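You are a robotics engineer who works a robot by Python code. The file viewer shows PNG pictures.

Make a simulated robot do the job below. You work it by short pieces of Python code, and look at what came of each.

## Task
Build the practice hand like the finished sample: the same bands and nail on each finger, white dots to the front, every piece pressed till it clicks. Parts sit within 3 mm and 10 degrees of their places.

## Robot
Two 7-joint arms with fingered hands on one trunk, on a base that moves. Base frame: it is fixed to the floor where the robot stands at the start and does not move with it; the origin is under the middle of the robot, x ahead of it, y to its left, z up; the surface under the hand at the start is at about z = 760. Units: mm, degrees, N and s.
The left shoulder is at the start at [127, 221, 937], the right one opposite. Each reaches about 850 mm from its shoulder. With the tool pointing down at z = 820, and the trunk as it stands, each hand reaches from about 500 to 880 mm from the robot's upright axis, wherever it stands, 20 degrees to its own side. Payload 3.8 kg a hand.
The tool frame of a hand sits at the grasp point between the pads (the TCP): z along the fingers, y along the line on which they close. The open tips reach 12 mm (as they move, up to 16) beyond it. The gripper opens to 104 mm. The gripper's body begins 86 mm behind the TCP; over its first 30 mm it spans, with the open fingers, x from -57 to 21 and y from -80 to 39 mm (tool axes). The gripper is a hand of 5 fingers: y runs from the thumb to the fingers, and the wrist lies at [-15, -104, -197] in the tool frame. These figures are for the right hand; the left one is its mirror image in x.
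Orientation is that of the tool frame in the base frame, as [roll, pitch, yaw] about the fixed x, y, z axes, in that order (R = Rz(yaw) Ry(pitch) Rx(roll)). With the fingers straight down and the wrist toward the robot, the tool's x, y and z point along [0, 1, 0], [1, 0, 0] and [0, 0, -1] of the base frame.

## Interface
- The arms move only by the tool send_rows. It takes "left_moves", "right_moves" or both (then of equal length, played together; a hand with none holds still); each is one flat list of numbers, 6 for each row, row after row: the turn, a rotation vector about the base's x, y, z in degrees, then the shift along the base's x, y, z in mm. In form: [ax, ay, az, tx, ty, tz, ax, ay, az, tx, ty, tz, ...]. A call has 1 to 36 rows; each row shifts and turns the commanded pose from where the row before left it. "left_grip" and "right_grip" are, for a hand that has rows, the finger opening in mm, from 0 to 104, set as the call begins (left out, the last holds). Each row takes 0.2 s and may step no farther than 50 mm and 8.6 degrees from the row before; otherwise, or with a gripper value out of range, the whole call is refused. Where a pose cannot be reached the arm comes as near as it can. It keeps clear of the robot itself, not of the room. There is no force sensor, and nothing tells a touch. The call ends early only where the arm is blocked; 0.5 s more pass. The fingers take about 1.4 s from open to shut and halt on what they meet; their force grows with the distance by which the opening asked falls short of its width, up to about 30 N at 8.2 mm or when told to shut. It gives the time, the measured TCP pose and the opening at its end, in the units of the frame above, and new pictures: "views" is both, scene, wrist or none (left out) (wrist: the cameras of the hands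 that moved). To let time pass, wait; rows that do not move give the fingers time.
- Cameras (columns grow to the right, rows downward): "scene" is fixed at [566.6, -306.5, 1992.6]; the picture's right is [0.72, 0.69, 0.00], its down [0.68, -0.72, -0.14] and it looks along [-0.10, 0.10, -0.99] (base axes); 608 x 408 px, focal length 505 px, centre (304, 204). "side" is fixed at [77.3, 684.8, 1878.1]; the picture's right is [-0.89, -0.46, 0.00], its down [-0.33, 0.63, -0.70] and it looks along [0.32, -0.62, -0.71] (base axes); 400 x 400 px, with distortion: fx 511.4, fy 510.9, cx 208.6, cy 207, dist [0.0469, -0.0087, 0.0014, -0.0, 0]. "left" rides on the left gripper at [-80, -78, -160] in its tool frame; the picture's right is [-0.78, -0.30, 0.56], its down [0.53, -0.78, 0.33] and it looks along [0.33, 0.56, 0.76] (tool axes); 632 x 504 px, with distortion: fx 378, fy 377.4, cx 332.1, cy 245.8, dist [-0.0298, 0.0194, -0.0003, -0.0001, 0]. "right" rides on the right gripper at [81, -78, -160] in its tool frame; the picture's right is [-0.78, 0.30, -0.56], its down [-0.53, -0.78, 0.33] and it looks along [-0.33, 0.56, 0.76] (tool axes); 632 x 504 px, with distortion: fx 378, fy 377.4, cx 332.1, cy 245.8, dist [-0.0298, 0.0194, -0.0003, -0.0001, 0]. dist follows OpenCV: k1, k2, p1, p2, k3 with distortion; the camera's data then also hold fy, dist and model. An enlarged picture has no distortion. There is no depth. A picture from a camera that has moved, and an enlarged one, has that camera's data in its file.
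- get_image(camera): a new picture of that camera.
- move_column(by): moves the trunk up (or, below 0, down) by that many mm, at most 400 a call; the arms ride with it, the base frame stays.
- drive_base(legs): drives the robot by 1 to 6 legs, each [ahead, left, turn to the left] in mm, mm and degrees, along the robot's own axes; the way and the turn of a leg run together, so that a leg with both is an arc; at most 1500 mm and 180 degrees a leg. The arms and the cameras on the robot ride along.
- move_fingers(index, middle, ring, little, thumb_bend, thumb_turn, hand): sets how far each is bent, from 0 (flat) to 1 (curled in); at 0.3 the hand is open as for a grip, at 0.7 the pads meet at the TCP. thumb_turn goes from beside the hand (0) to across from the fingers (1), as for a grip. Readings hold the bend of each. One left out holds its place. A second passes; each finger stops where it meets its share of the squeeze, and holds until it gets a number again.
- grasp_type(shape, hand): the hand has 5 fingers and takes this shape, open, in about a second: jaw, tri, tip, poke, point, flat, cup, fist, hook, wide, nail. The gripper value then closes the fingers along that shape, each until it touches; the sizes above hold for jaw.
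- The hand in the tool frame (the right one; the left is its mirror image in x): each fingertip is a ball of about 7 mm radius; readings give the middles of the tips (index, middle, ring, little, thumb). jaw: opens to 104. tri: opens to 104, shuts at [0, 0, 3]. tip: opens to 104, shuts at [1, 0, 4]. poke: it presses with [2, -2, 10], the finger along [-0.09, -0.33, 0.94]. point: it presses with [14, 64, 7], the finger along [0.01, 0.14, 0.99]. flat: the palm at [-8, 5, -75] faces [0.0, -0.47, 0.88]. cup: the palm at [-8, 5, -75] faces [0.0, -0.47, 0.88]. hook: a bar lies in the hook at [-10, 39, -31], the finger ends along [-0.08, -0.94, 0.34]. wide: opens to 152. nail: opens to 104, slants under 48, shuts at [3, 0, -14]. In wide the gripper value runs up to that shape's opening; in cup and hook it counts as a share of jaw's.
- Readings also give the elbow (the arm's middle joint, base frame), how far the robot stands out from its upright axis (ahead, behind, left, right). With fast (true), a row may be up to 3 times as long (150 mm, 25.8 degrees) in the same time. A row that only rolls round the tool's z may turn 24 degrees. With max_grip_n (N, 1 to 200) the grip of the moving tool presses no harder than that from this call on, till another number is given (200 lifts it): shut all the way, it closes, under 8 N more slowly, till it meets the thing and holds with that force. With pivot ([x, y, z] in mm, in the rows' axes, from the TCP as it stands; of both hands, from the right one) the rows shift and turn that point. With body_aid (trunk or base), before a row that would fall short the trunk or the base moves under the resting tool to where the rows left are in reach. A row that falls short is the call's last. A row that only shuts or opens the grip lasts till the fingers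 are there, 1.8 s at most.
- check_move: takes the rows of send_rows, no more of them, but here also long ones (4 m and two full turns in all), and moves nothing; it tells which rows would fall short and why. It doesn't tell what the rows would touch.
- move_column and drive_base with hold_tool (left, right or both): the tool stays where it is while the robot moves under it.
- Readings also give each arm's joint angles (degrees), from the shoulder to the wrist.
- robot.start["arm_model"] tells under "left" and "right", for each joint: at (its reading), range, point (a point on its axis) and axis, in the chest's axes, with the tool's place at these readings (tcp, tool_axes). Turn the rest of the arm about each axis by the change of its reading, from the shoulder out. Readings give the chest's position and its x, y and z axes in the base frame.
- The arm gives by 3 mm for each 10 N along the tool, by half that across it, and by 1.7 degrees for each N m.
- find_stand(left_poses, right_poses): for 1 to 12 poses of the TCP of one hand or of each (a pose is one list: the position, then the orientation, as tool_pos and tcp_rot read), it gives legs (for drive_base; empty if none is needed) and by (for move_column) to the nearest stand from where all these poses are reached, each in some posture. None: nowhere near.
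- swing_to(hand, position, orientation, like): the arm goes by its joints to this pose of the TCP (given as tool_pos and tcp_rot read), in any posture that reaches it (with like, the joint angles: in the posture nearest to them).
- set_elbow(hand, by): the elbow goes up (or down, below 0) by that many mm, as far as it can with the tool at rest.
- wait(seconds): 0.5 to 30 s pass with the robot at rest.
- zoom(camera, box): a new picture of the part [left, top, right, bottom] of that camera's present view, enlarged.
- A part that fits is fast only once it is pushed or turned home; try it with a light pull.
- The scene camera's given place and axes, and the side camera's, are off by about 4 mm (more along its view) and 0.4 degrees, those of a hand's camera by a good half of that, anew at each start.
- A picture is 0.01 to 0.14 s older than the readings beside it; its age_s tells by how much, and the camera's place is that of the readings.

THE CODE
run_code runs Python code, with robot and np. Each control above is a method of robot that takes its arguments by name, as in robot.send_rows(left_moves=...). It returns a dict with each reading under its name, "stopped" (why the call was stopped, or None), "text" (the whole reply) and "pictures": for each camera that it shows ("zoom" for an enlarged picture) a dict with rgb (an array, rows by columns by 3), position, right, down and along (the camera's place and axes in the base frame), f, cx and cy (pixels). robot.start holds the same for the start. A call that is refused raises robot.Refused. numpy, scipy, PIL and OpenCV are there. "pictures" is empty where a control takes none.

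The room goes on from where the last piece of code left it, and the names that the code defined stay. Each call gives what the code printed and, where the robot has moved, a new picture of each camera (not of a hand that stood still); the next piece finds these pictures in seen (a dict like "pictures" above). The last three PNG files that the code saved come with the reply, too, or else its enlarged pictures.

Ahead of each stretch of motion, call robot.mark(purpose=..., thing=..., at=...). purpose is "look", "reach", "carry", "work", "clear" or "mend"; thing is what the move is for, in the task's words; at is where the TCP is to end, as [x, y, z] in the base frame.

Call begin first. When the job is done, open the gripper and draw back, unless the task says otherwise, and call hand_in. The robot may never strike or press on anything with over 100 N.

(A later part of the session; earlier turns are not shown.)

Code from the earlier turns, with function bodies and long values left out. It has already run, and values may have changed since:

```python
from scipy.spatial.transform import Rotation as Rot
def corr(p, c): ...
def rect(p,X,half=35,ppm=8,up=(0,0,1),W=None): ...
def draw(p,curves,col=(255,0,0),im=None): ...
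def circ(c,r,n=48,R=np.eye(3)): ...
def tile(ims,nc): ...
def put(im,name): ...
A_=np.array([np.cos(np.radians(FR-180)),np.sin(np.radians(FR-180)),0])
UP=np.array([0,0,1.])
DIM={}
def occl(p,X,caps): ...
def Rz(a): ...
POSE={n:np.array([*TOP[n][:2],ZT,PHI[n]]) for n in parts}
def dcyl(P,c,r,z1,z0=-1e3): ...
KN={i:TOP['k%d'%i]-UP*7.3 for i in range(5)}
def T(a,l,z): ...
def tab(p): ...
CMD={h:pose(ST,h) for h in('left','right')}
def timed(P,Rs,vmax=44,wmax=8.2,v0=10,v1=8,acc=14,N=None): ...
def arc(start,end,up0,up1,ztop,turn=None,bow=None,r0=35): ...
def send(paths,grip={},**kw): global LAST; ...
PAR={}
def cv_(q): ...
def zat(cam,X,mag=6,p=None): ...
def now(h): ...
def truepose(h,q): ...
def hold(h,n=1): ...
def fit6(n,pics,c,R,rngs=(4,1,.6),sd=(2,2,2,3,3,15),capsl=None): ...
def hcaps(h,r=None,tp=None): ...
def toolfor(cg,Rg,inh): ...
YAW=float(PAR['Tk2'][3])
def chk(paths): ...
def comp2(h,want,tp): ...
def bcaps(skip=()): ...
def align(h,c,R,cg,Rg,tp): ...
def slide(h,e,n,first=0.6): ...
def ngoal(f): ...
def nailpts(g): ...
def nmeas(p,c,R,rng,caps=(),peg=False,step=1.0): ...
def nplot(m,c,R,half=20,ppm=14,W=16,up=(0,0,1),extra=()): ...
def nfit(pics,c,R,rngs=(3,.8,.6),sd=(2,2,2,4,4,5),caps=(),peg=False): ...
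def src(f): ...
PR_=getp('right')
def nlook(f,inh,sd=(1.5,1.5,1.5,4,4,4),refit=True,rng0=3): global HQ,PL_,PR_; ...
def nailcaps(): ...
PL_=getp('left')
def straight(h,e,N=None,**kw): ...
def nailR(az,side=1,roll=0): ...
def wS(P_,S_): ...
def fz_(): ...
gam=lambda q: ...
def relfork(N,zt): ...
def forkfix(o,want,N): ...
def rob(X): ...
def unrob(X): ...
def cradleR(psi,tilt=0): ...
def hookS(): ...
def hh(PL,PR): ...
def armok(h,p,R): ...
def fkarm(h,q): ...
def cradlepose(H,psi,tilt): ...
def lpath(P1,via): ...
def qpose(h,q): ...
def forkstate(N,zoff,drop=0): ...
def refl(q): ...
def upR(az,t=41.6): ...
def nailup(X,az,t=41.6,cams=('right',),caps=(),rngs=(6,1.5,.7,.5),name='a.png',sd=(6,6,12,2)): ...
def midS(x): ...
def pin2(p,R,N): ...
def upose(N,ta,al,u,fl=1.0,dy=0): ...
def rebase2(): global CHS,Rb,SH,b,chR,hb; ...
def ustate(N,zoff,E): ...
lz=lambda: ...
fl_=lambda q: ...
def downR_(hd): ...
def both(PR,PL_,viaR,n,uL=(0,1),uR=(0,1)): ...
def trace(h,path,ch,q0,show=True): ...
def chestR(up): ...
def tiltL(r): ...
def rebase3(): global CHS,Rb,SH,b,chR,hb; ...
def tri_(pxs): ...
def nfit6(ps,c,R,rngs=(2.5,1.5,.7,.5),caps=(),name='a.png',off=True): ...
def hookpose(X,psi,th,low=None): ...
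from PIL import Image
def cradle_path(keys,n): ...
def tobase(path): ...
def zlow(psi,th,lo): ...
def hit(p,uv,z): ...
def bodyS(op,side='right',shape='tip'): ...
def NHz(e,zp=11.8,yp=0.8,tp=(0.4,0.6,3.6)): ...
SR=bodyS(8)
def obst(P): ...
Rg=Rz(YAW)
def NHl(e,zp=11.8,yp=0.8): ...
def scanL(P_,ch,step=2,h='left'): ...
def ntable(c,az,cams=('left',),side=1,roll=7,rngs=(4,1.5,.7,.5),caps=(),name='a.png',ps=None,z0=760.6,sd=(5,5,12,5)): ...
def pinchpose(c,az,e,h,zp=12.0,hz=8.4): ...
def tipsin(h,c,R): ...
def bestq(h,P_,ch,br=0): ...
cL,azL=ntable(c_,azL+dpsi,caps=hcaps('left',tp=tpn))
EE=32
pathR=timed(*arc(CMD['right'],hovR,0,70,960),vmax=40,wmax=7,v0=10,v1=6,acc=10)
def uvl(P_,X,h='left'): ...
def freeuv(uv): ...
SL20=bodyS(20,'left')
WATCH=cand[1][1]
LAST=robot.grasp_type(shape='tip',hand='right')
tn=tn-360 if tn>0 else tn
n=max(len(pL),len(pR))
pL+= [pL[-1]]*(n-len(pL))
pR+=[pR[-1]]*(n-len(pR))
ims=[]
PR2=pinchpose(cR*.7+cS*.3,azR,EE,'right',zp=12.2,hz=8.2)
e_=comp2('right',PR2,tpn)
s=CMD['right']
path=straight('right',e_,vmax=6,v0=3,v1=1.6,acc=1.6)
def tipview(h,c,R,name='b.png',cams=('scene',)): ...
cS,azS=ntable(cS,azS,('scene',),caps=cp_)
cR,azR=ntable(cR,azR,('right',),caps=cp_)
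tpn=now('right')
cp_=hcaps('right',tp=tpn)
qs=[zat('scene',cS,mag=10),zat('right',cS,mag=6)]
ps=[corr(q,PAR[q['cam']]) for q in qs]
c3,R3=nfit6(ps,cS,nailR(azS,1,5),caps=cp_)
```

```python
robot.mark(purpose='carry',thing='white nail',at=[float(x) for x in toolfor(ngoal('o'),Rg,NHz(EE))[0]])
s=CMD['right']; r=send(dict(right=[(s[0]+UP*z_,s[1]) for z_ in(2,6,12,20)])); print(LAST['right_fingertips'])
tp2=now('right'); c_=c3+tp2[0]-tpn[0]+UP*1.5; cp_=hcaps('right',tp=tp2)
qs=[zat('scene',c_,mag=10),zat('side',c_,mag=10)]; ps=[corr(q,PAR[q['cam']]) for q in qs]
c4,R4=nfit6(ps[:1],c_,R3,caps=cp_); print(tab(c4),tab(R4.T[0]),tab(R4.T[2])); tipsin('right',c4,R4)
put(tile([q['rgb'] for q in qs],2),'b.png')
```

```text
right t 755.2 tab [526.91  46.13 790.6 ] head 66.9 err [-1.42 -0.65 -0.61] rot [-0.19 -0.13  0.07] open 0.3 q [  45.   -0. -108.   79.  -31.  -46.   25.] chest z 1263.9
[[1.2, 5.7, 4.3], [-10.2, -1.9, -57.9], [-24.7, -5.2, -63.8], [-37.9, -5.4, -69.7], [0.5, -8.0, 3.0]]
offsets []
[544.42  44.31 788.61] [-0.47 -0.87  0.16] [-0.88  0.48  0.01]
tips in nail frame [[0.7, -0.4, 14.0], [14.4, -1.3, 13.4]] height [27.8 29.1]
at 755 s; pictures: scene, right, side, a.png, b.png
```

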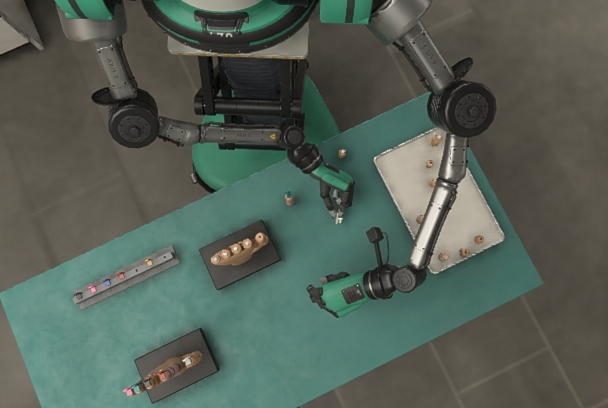

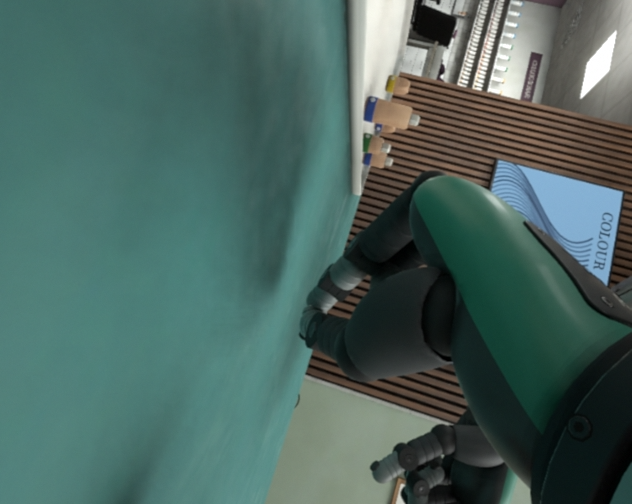

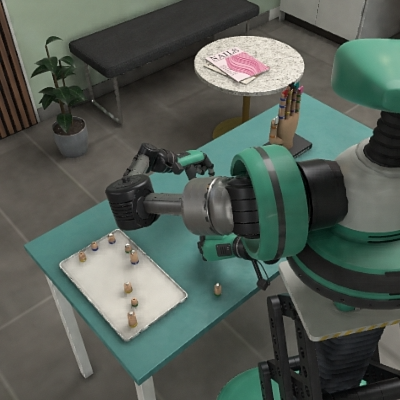

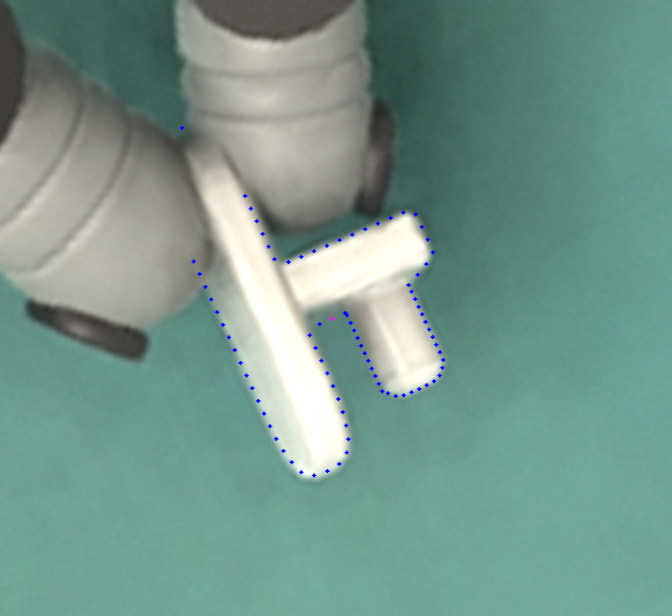

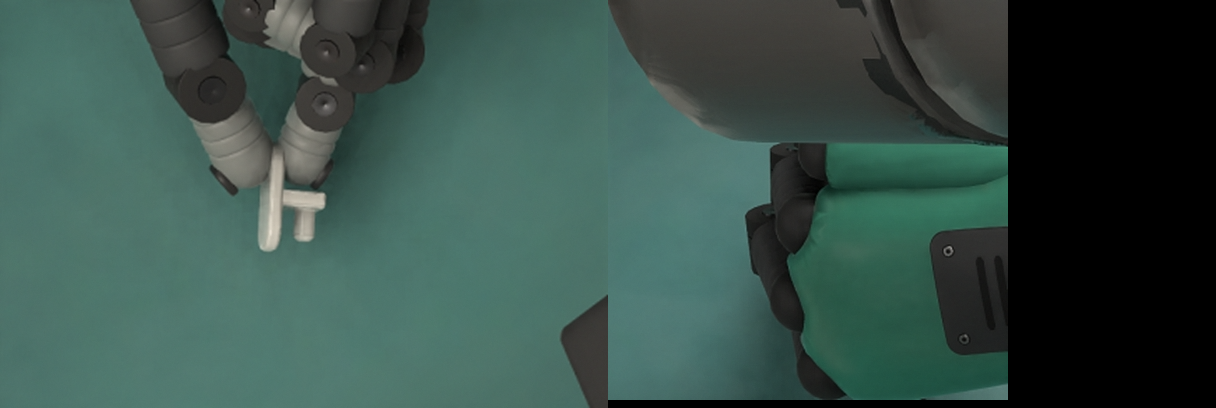

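```python
c3b=c3.copy(); c3b[2]=766.2; INR=(tpn[1].T@(c3b-tpn[0]),tpn[1].T@nailR(np.degrees(np.arctan2(R4[1,2],R4[0,2])),1,8)); print(INR)
Pseat=toolfor(ngoal('o'),Rg,INR); W_=wS(Pseat,bodyS(0))
print('clear',[round(float(min(dcyl(W_,KN[i],11.3,KN[i][2]).min(),dcyl(W_,KN[i],4.5,KN[i][2]+8).min())),1) for i in range(1,5)],tab(Pseat[1].T[0]),tab(Pseat[1].T[1]),tab(Pseat[1].T[2]))
PIN=toolfor(ngoal('o')+UP*17,Rg,INR)
path=timed(*arc(CMD['right'],PIN,45,10,968),vmax=26,wmax=6,v0=9,v1=5,acc=6); print(len(path))
LW=wS(CMD['left'],SL20)
print([(min(obst(wS(P_,SR)).items(),key=lambda x:x[1]),round((np.linalg.norm(wS(P_,SR)[:,None,:3]-LW[None,:,:3],axis=-1)-SR[:,3:]-LW[:,3]).min())) for P_ in path[::2]])
assert chk(dict(right=path))
r=send(dict(right=path)); print(LAST['right_fingertips'])
tp2=now('right'); c_=tp2[0]+tp2[1]@INR[0]
qs=[zat('left',c_-UP*6,mag=6),zat('scene',c_,mag=10),zat('side',c_-UP*6,mag=10),zat('right',c_-UP*12,mag=5)]
put(tile([q['rgb'] for q in qs if q is not None],2),'b.png')
```

```text
(array([-4.32,  5.3 , 15.86]), array([[-0.07, -0.85,  0.53],
       [-0.99,  0.14,  0.1 ],
       [-0.15, -0.51, -0.84]]))
clear [13.4, 6.3, 17.1, 41.2] [0.07 0.85 0.53] [ 0.99 -0.14  0.1 ] [ 0.16  0.51 -0.84]
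24
[(('table', 36), 146), (('stick', 60), 115), (('stick', 72), 78), (('stick', 74), 60), (('stick', 78), 59), (('stick', 83), 67), (('stick', 90), 79), (('oT', 84), 100), (('oT', 69), 117), (('oT', 56), 127), (('oT', 46), 141), (('oT', 30), 147)]
right t 760.5 tab [ 506.43 -144.95  955.4 ] head -8.0 err [-0.19 -0.86  0.5 ] rot [-0.29 -0.04  0.1 ] open 0.3 q [ 36.  37. -57. 115.  40. -49.  52.] chest z 1264.1
[[0.9, 5.4, 4.6], [-10.2, -1.9, -57.9], [-24.7, -5.2, -63.8], [-37.9, -5.4, -69.7], [-0.5, -8.8, 2.5]]
at 760 s; pictures: scene, right, side, b.png
```

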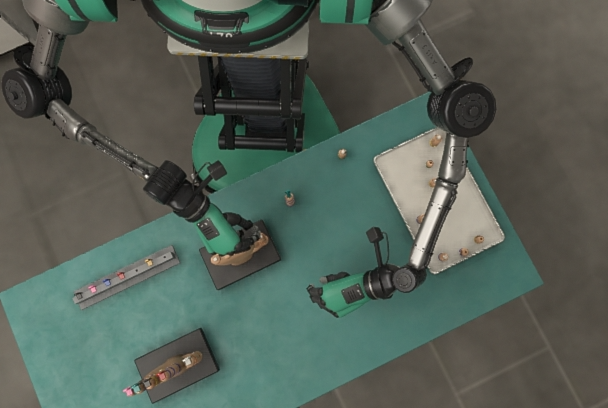

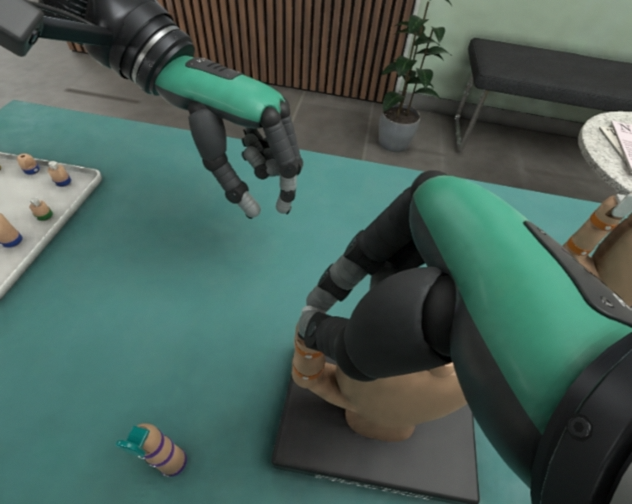

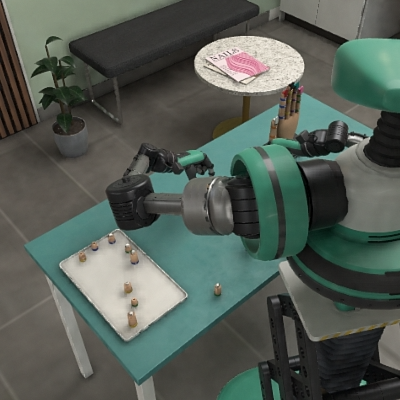

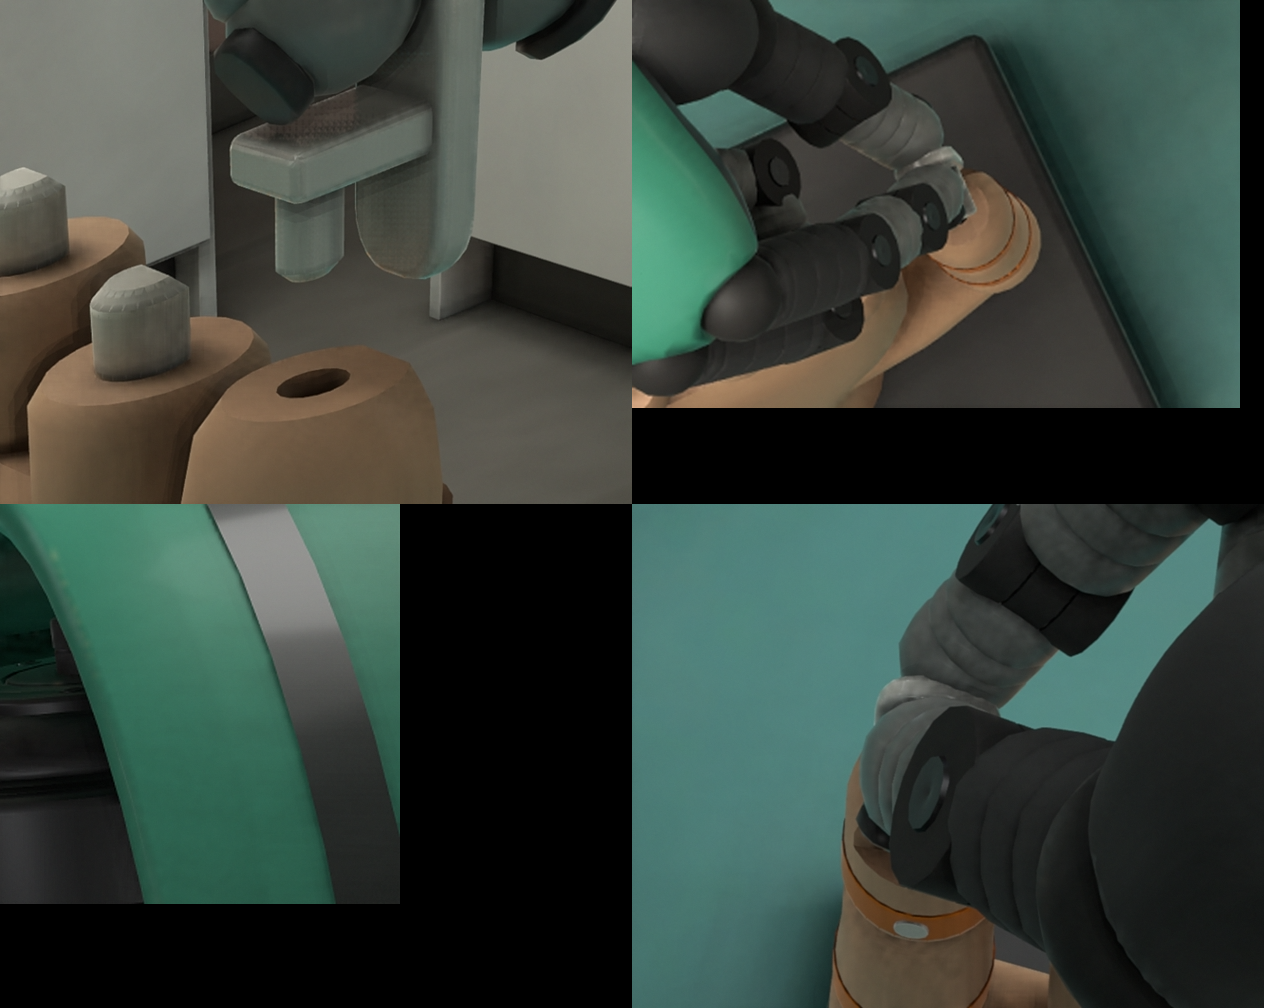

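```python
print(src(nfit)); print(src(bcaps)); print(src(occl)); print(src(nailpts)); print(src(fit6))
c5,R5,tp5=nlook('o',INR,sd=(2,2,2,5,5,5))
```

```text
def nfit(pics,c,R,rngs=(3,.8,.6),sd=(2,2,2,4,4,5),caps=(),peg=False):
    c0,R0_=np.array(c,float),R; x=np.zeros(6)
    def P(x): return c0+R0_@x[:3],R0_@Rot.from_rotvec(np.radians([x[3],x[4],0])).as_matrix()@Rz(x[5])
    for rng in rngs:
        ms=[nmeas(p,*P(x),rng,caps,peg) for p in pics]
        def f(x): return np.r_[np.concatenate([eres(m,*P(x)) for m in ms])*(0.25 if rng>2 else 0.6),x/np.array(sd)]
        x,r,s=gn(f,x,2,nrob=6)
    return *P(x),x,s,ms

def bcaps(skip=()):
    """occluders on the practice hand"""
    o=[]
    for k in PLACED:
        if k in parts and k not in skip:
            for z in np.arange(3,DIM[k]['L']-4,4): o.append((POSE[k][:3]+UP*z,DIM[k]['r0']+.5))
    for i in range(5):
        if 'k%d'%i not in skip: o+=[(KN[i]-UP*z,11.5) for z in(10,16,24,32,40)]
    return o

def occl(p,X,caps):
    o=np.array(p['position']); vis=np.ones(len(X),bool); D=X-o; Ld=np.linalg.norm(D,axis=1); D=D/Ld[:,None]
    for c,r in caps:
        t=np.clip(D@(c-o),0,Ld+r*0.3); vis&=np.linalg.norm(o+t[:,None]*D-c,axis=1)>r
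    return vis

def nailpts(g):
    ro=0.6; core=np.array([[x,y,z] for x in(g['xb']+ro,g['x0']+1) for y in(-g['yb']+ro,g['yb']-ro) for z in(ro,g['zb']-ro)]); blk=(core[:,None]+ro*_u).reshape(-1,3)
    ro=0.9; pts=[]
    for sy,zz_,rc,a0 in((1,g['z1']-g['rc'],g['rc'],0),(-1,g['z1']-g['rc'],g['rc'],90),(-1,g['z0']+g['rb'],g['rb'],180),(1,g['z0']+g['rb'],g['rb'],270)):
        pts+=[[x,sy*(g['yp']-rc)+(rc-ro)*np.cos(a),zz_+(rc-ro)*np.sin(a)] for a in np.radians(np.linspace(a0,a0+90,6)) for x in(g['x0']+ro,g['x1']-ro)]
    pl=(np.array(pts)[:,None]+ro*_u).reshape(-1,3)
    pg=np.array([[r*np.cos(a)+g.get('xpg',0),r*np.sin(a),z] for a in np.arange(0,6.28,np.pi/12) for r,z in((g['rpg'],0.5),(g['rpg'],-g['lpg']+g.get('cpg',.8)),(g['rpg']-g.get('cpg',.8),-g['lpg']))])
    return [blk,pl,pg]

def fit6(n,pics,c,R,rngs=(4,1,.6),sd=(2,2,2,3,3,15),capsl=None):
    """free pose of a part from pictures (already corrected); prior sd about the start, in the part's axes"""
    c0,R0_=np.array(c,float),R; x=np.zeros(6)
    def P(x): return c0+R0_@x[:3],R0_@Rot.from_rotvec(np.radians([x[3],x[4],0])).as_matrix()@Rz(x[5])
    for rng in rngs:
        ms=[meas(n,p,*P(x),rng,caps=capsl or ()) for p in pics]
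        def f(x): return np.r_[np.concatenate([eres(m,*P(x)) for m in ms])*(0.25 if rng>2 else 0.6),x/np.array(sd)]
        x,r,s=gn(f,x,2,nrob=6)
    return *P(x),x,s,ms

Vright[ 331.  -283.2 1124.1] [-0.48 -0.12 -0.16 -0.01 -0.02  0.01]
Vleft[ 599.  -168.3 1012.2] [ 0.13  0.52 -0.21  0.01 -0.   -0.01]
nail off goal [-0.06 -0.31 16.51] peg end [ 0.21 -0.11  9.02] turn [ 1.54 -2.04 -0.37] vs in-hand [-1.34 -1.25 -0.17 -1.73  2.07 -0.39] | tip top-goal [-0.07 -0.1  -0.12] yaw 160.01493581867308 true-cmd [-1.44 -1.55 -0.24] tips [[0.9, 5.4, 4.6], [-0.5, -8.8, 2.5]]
at 760 s; pictures: a.png, b.png
```

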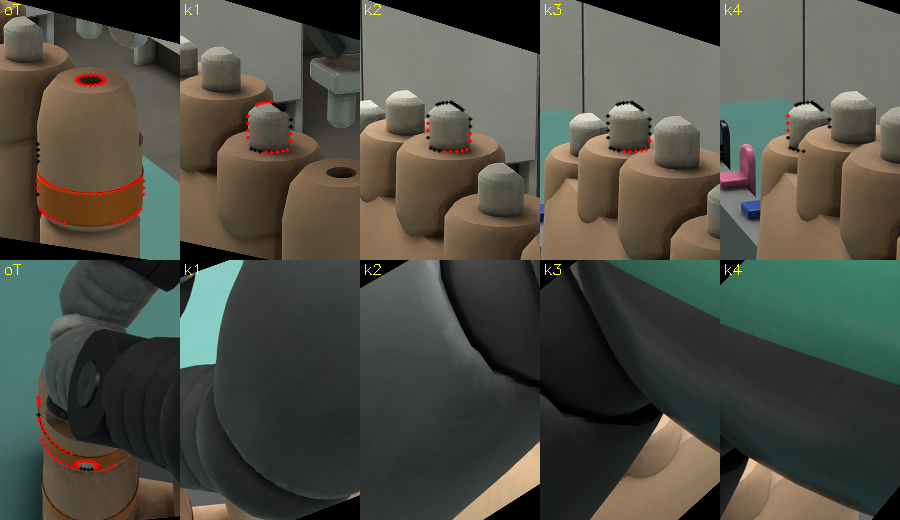

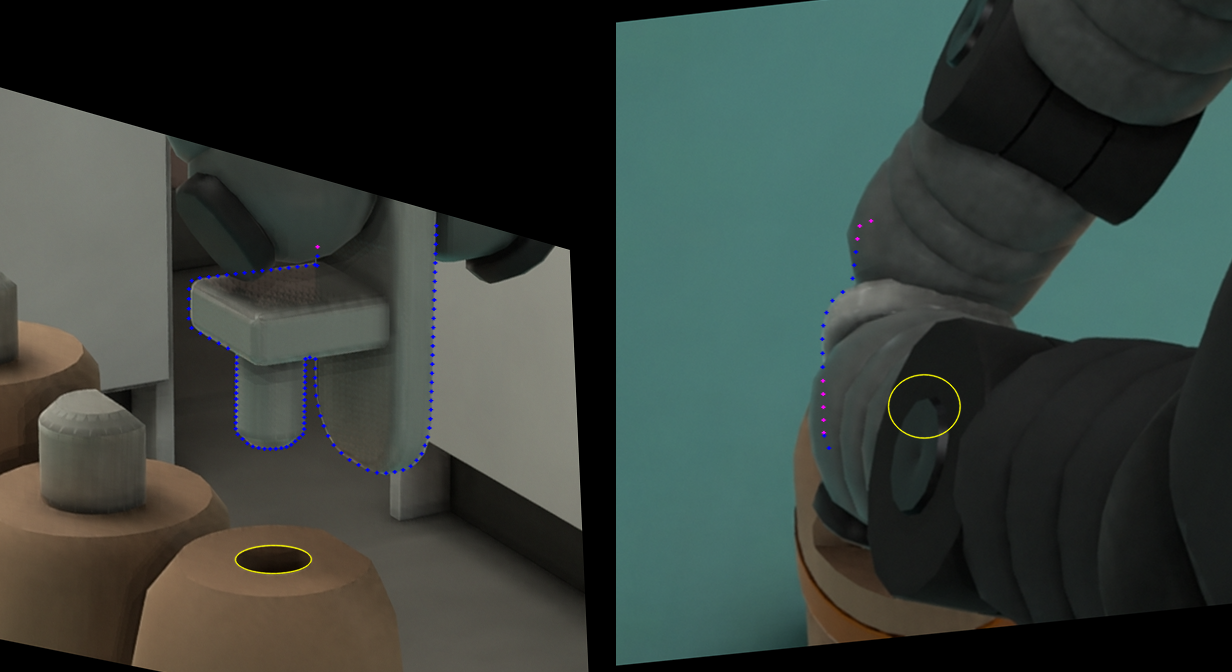

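```python
def sceneover(c,R,f='o',name='c.png',cam='scene'):
    q=cv_(zat(cam,c,mag=12)); m=nmeas(q,c,R,.6,(),True); g=ngoal(f); top=POSE[f+'T'][:3]
    im=nplot(m,c,R,20,18,20,up=A_,extra=[circ(g,2.75),circ(top,DIM[f+'T']['r0']),circ(top+UP*7,DIM[f+'T']['r0'])]); raw=rect(q,c+R@[3,0,0],20,18,W=20,up=A_)['rgb']
    put(np.clip(tile([im,raw],2)*1.4,0,255).astype(np.uint8),name)
sceneover(c5,R5)
```

```text
at 760 s; pictures: c.png
```

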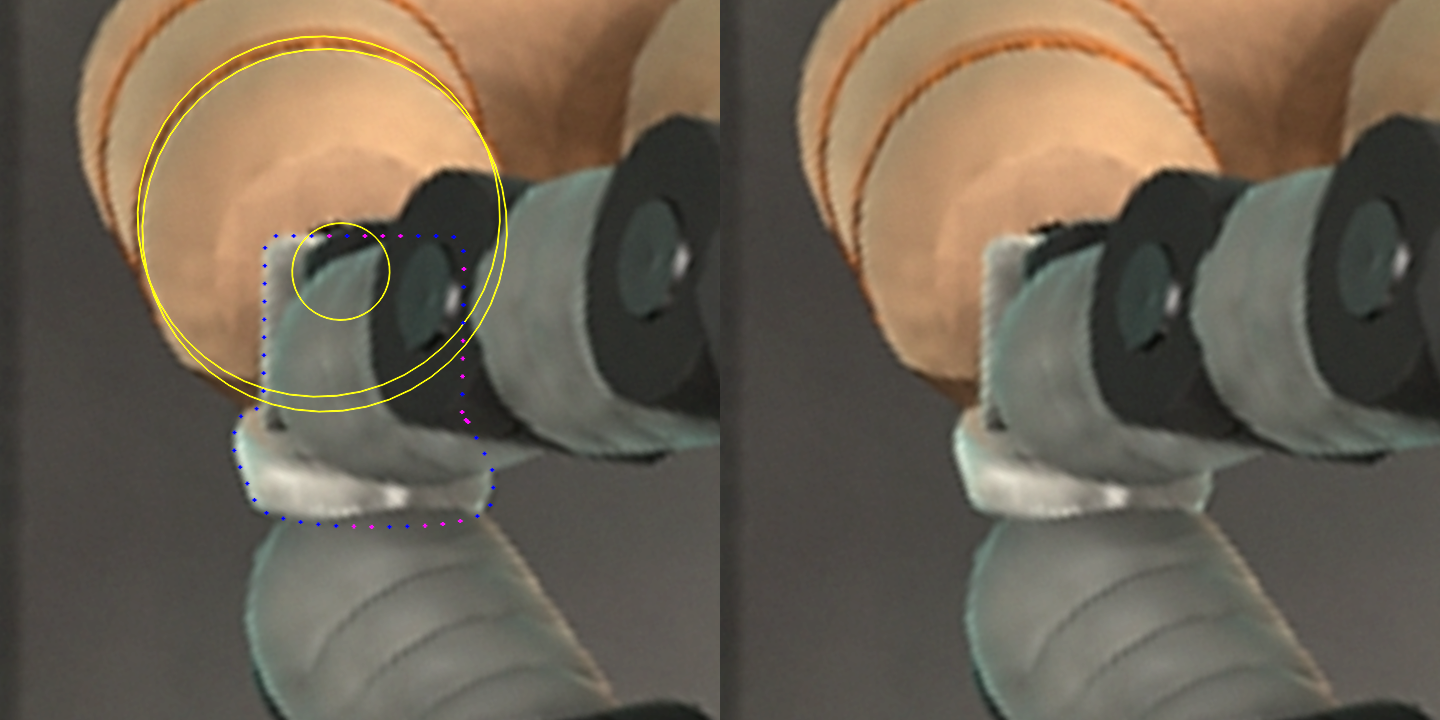

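```python
g=ngoal('o')+T(-.07,0,-.1); INR=(tp5[1].T@(c5-tp5[0]),tp5[1].T@R5)
e_=align('right',c5,R5,g+UP*8.6-A_*0.7,Rz(160),tp5)
r=send(dict(right=slide('right',e_,5,0.5)))
c5,R5,tp5=nlook('o',INR,sd=(1.5,1.5,1.5,3,3,3)); sceneover(c5,R5)
```

```text
right t 761.8 tab [ 506.48 -143.96  947.  ] head -6.9 err [-0.07 -0.42 -0.31] rot [ 0.01 -0.25 -0.19] open 0.3 q [ 37.  36. -58. 114.  41. -50.  51.] chest z 1264.1
Vleft[ 599.2 -168.2 1012.1] [ 0.07  0.33 -0.18 -0.01  0.01  0.  ]
Vright[ 336.6 -281.7 1120.2] [ 0.51  0.1  -0.03 -0.01  0.02 -0.01]
nail off goal [0.32 2.23 9.37] peg end [0.33 2.44 1.87] turn [ 1.67 -0.12 -0.25] vs in-hand [-1.46 -2.03  0.2  -1.33 -0.12 -1.04] | tip top-goal [-0.07 -0.09 -0.12] yaw 160.0083890612304 true-cmd [-1.88 -1.48  0.42] tips [[0.9, 5.4, 4.6], [-0.5, -8.8, 2.5]]
at 762 s; pictures: scene, right, side, a.png, b.png, c.png
```

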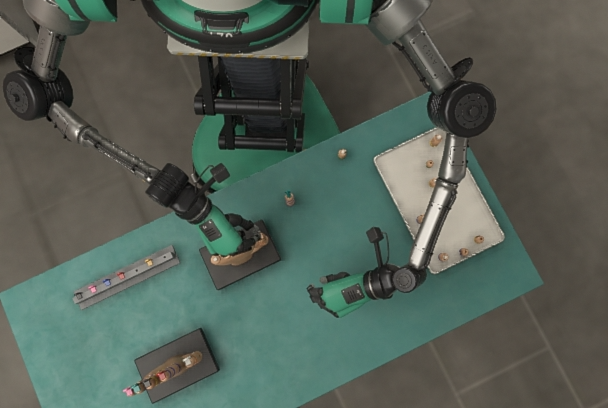

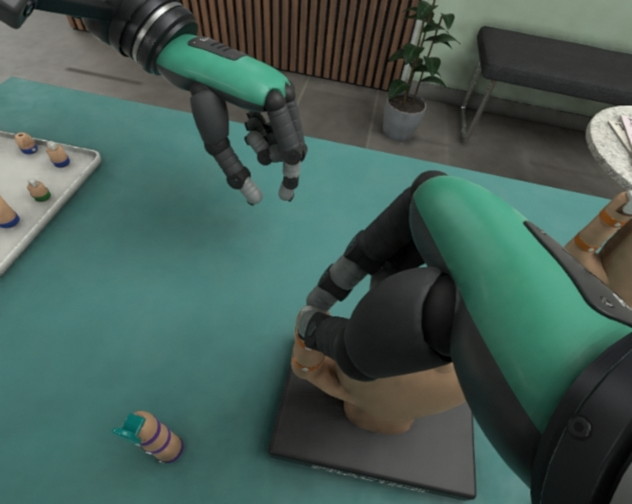

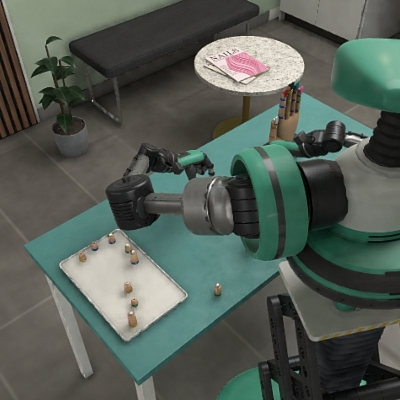

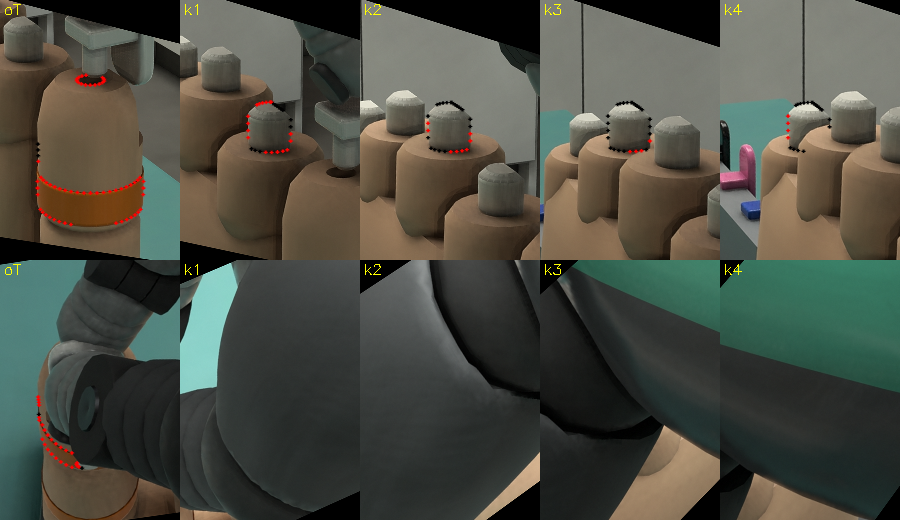

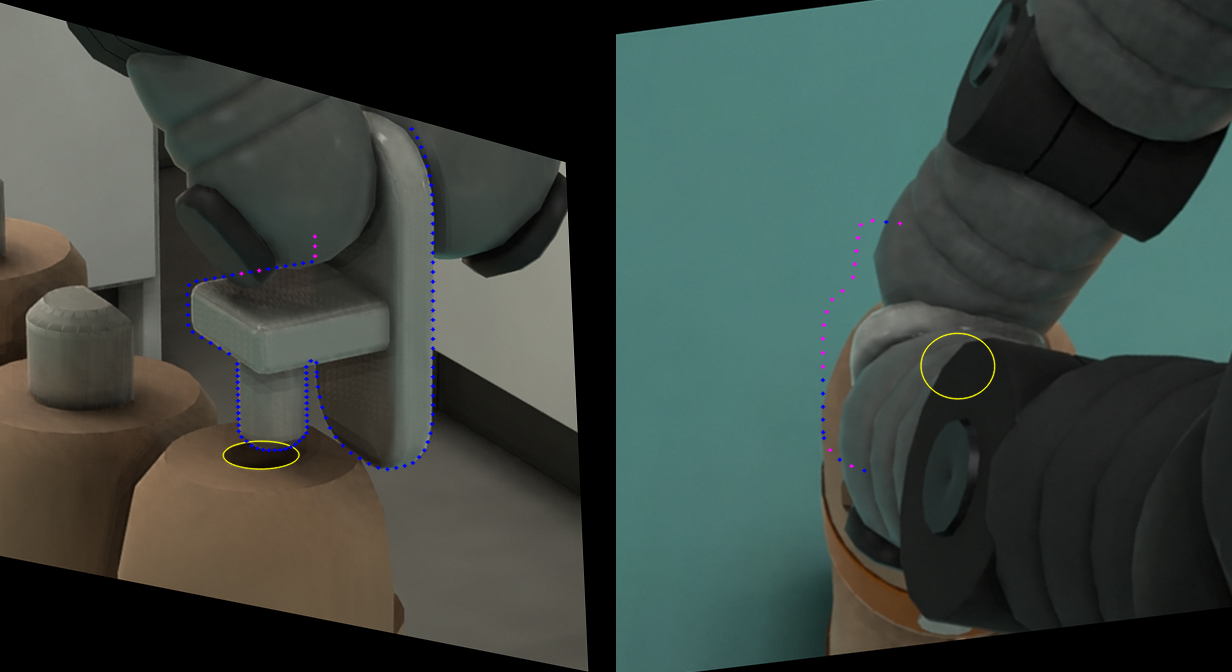

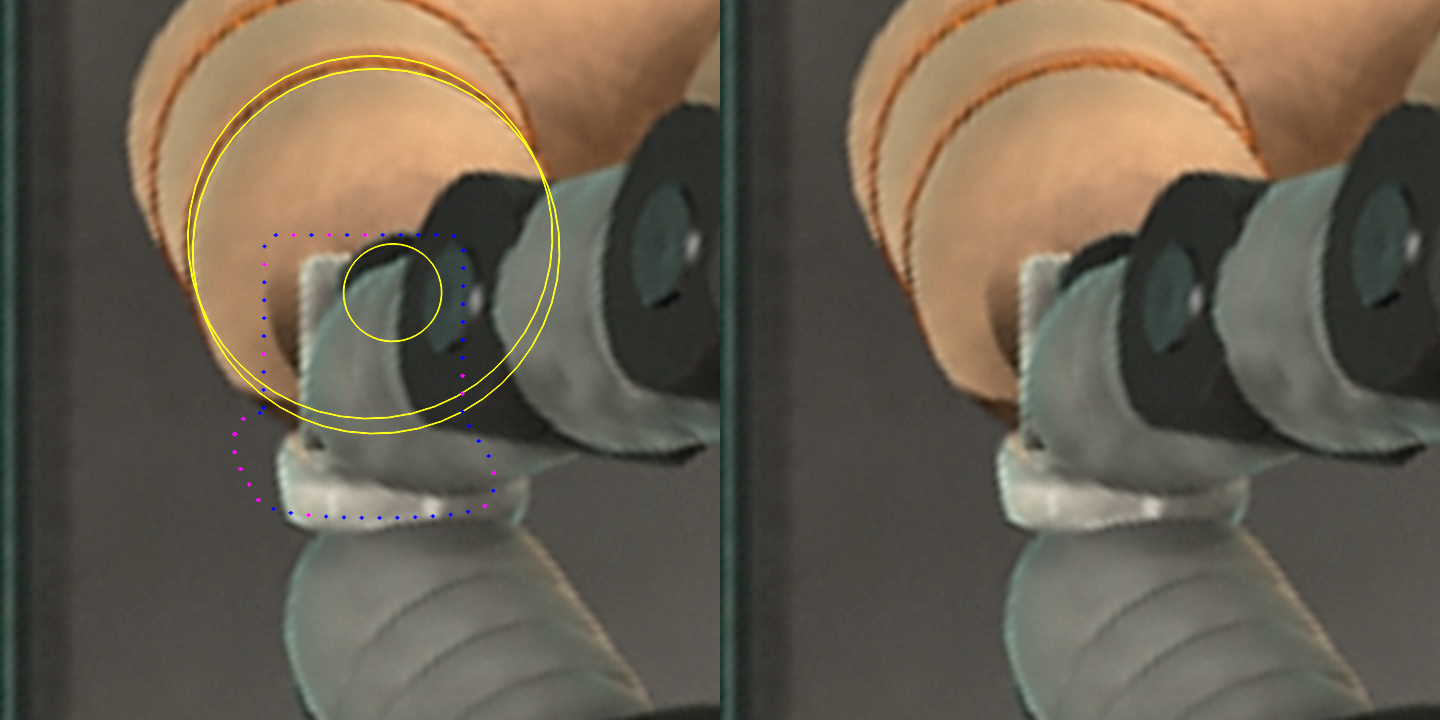

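```python
def nlook2(f,inh,cams=('left','right','scene'),sd=(1,1,1,2,2,2),rngs=(1,.7,.5,.5),ing=True,g=None):
    if ing: nlook(f,inh,rng0=.8)
    tp=truepose('right',PR_); c,R=tp[0]+tp[1]@inh[0],tp[1]@inh[1]; g=ngoal(f) if g is None else g
    qs=[zat(cam,c-UP*2,p={'left':PL_,'right':PR_}.get(cam),mag=6 if cam in('left','right') else 12) for cam in cams]; qs=[q for q in qs if q is not None]
    c,R,x,s,ms=nfit([cv_(q) for q in qs],c,R,rngs,sd,hcaps('right',tp=tp)+nailcaps(),peg=True); w=np.degrees(Rot.from_matrix(R@Rz(YAW).T).as_rotvec())
    print('>> nail off goal',tab(c-g),'peg end',tab(c-R@UP*7.5-g),'turn',tab(w),'vs in-hand',x.round(2),'true-cmd',tab(tp[0]-CMD['right'][0]))
    put(tile([np.clip(nplot(m,c,R,20,14,20,up=A_ if m['p']['cam']=='scene' else UP,extra=[circ(g,2.75)])*1.3,0,255).astype(np.uint8) for m in ms],3),'b.png'); return c,R,tp
c5,R5,tp5=nlook2('o',INR,ing=False)
```

```text
>> nail off goal [-0.87  0.18  8.37] peg end [-0.86  0.27  0.87] turn [ 0.73 -0.07  0.01] vs in-hand [-0.25  0.01 -0.78 -0.39 -0.19 -0.77] true-cmd [-1.88 -1.48  0.42]
at 762 s; pictures: b.png
```

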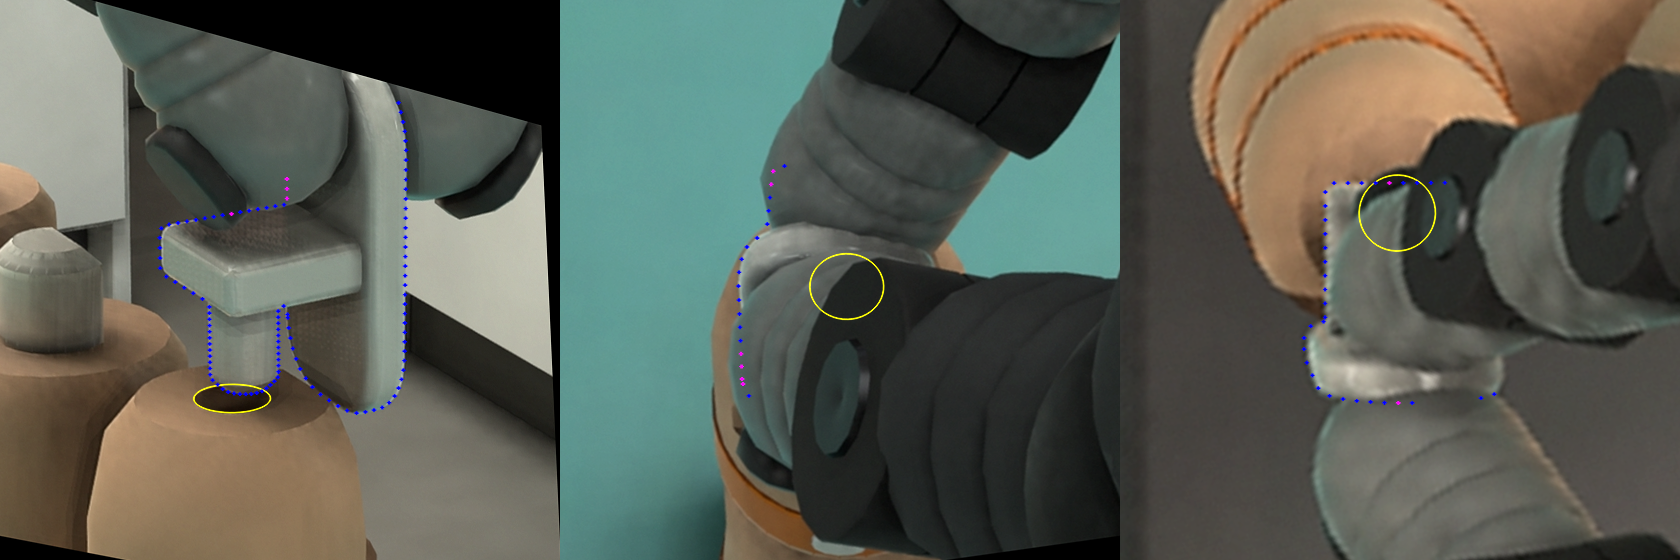

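```python
INR=(tp5[1].T@(c5-tp5[0]),tp5[1].T@R5); s=CMD['right']; d=T(.9,-.3,0)
r=send(dict(right=[(s[0]+d+UP*z_,s[1]) for z_ in(0,-.3,-1.5,-3)]))
c5,R5,tp5=nlook2('o',INR)
```

```text
right t 762.9 tab [ 507.42 -144.47  943.3 ] head -6.9 err [-0.04 -0.62 -1.01] rot [ 0.01 -0.25 -0.19] open 0.3 q [ 37.  36. -58. 113.  41. -50.  51.] chest z 1264.1
Vleft[ 599.1 -168.2 1012.1] [-0.    0.32 -0.23 -0.    0.    0.01]
Vright[ 338.3 -282.3 1116.6] [ 0.59  0.65 -0.23 -0.03  0.02 -0.01]
nail off goal [0.7  0.54 5.65] peg end [ 0.97  1.14 -1.82] turn [ 4.54 -2.04  0.04] vs in-hand [ 0.06 -0.56  0.9  -3.82  1.85  0.08] | tip top-goal [-0.06 -0.07 -0.12] yaw 159.96617632351683 true-cmd [-1.19 -1.39 -0.18] tips [[0.9, 5.4, 4.6], [-0.5, -8.8, 2.5]]
>> nail off goal [ 0.36 -0.06  5.31] peg end [ 0.29 -0.09 -2.19] turn [-0.21  0.54  1.3 ] vs in-hand [ 0.41  0.06  0.57  0.96 -0.72  1.33] true-cmd [-1.19 -1.39 -0.18]
at 763 s; pictures: scene, side, a.png, b.png
```

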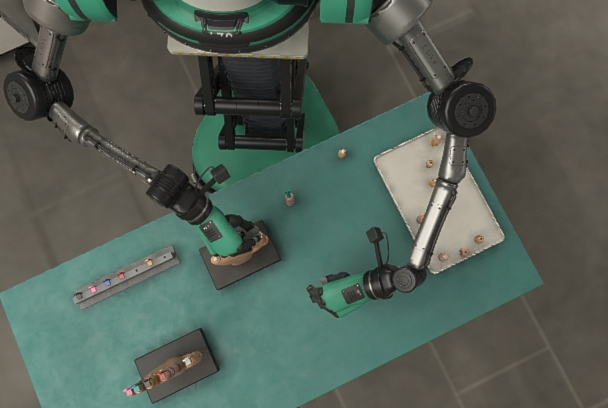

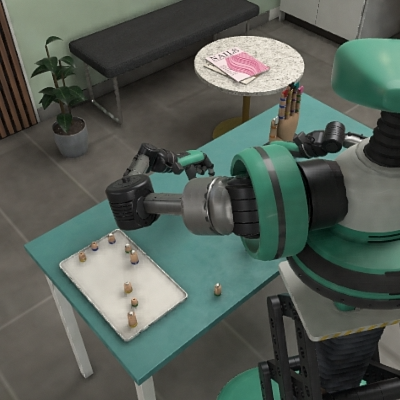

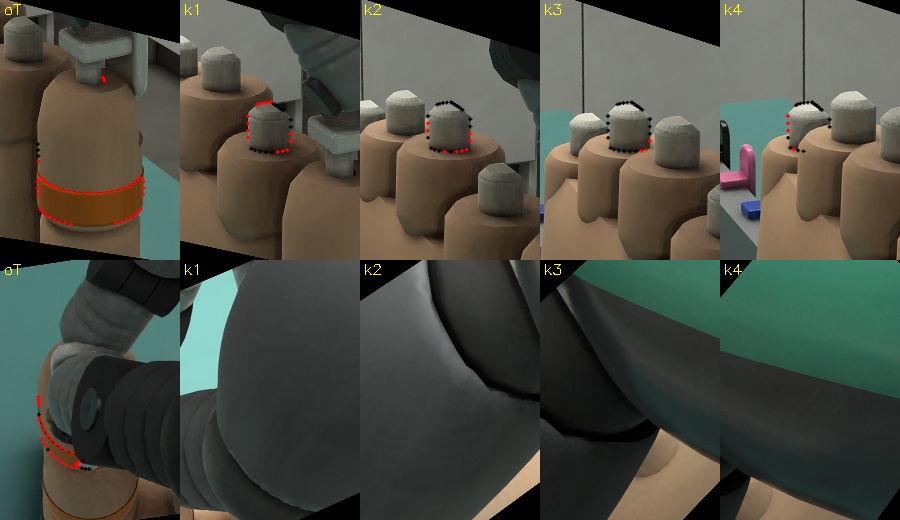

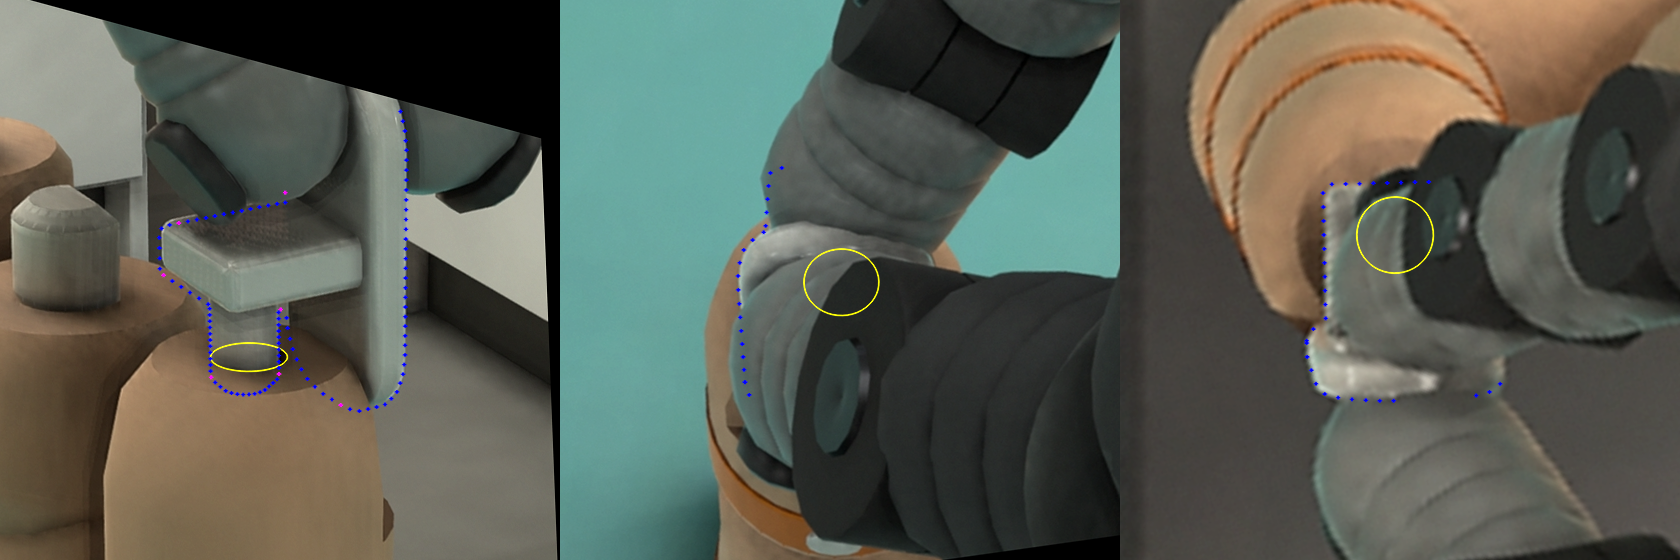

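```python
robot.mark(purpose='work',thing='white nail',at=[float(x) for x in tp5[0]-UP*5.3])
s=CMD['right']; d=T(-.3,0,0)
r=send(dict(right=[(s[0]+d+UP*z_,s[1]) for z_ in(-1.5,-3.2,-5,-6.5,-8)]))
c5,R5,tp5=nlook2('o',INR,sd=(1,1,2,2,2,2),rngs=(1.5,.7,.5,.5))
q=zat('left',ngoal('o')+UP*2,mag=7); put(np.clip(q['rgb']*1.5,0,255).astype(np.uint8),'a.png')
```

```text
right t 764.2 tab [ 506.   -143.83  938.3 ] head -6.8 err [-1.15  0.02  1.99] rot [ 0.19 -0.52 -0.04] open 0.3 q [ 36.  36. -58. 112.  40. -49.  50.] chest z 1264.2
Vright[ 337.4 -282.  1110.9] [ 0.35  0.81 -0.22 -0.04  0.02 -0.01]
Vleft[ 599.1 -168.1 1012.2] [-0.16  0.48 -0.29  0.03  0.02  0.04]
nail off goal [0.29 0.78 0.09] peg end [ 0.75  1.45 -7.37] turn [ 5.14 -3.53 -0.02] vs in-hand [-0.26 -0.54  1.03 -4.39  3.23  0.05] | tip top-goal [-0.07 -0.04 -0.11] yaw 159.98975700903839 true-cmd [-1.67 -1.17  2.15] tips [[0.9, 5.4, 4.6], [-0.5, -8.8, 2.5]]
>> nail off goal [-0.22  0.03  0.07] peg end [-0.    0.34 -7.42] turn [ 2.4  -1.64 -1.92] vs in-hand [ 0.24  0.22  1.02 -1.62  1.38 -1.86] true-cmd [-1.67 -1.17  2.15]
at 764 s; pictures: scene, right, side, b.png, a.png
```

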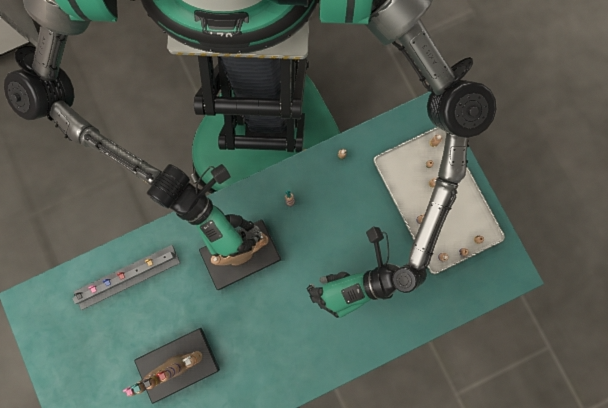

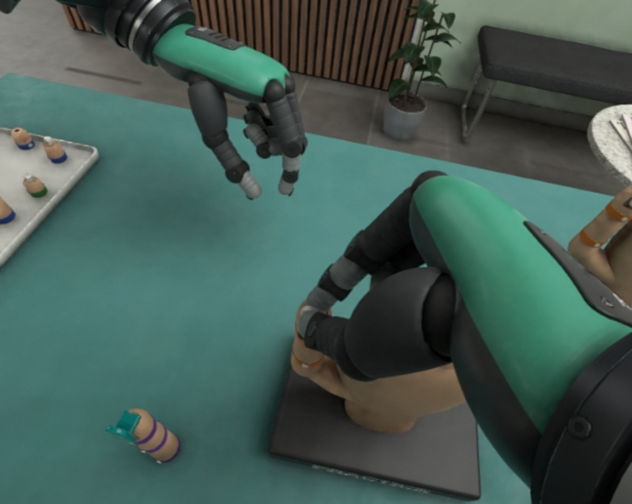

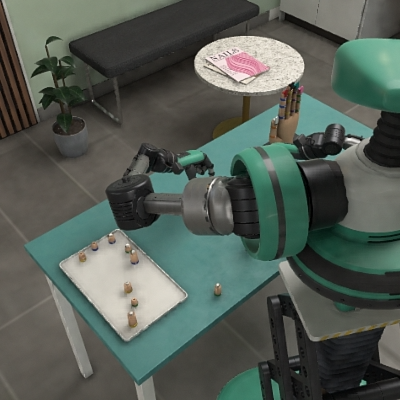

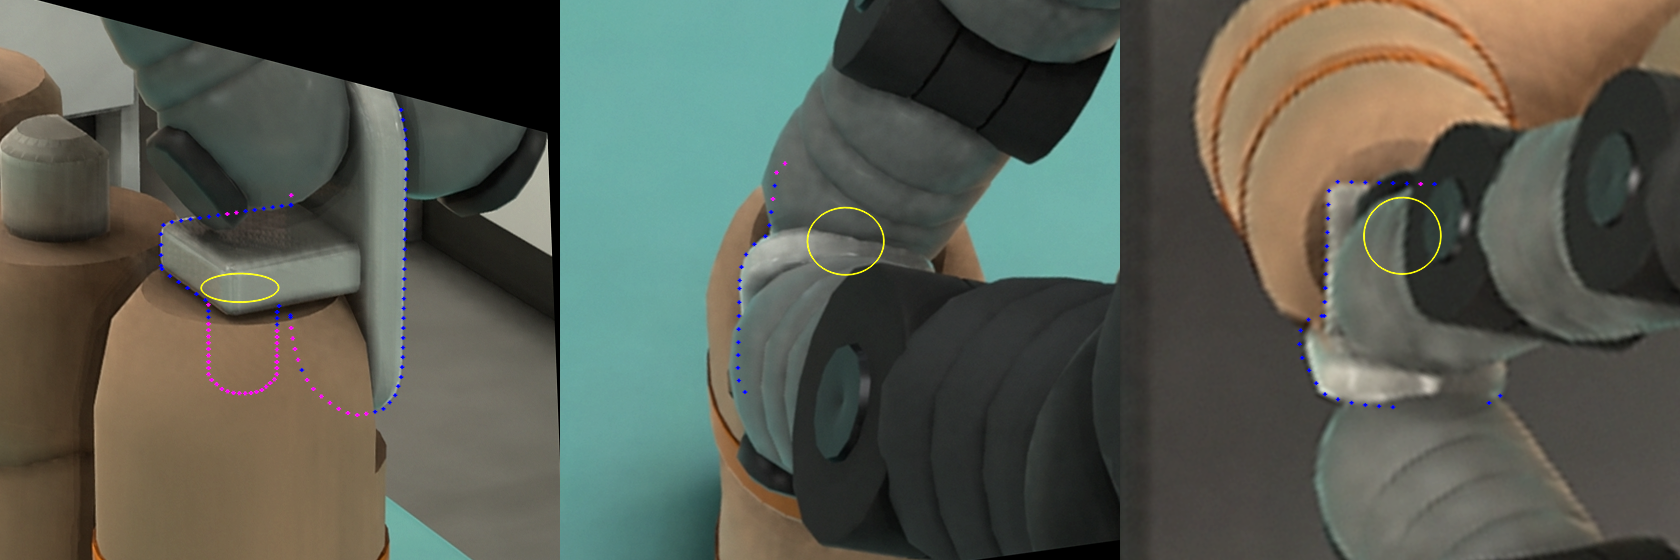

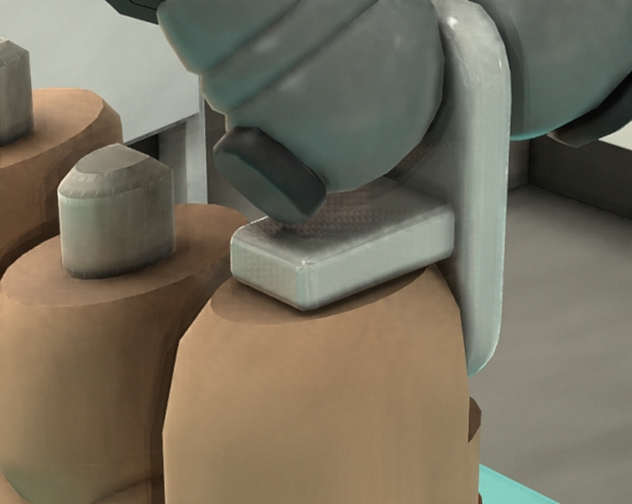

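```python
s=CMD['right']; r=send(dict(right=[(s[0]+UP*z_,s[1]) for z_ in(-1.7,-3.2)]))
q1=zat('left',ngoal('o')+UP*2,mag=7); tA=now('right')
r=send(dict(right=[(s[0]+UP*z_,s[1]) for z_ in(0,2.5,4.6)]))
q2=zat('left',ngoal('o')+UP*2,mag=7); print(tab(tA[0]),tab(now('right')[0]))
put(np.clip(tile([q1['rgb'],q2['rgb']],2)*1.5,0,255).astype(np.uint8),'a.png')
```

```text
right t 764.9 tab [ 505.99 -144.36  936.8 ] head -6.8 err [-1.16 -0.52  3.69] rot [ 0.09 -0.52 -0.04] open 0.3 q [ 36.  36. -58. 112.  40. -49.  50.] chest z 1265.0
right t 765.7 tab [ 505.88 -143.77  938.8 ] head -6.8 err [-1.28  0.07 -2.11] rot [ 0.04  0.18 -0.04] open 0.3 q [ 36.  36. -58. 112.  41. -50.  50.] chest z 1265.0
[ 507.06 -144.58  938.51] [ 505.3  -144.39  938.78]
at 766 s; pictures: scene, side, a.png
```

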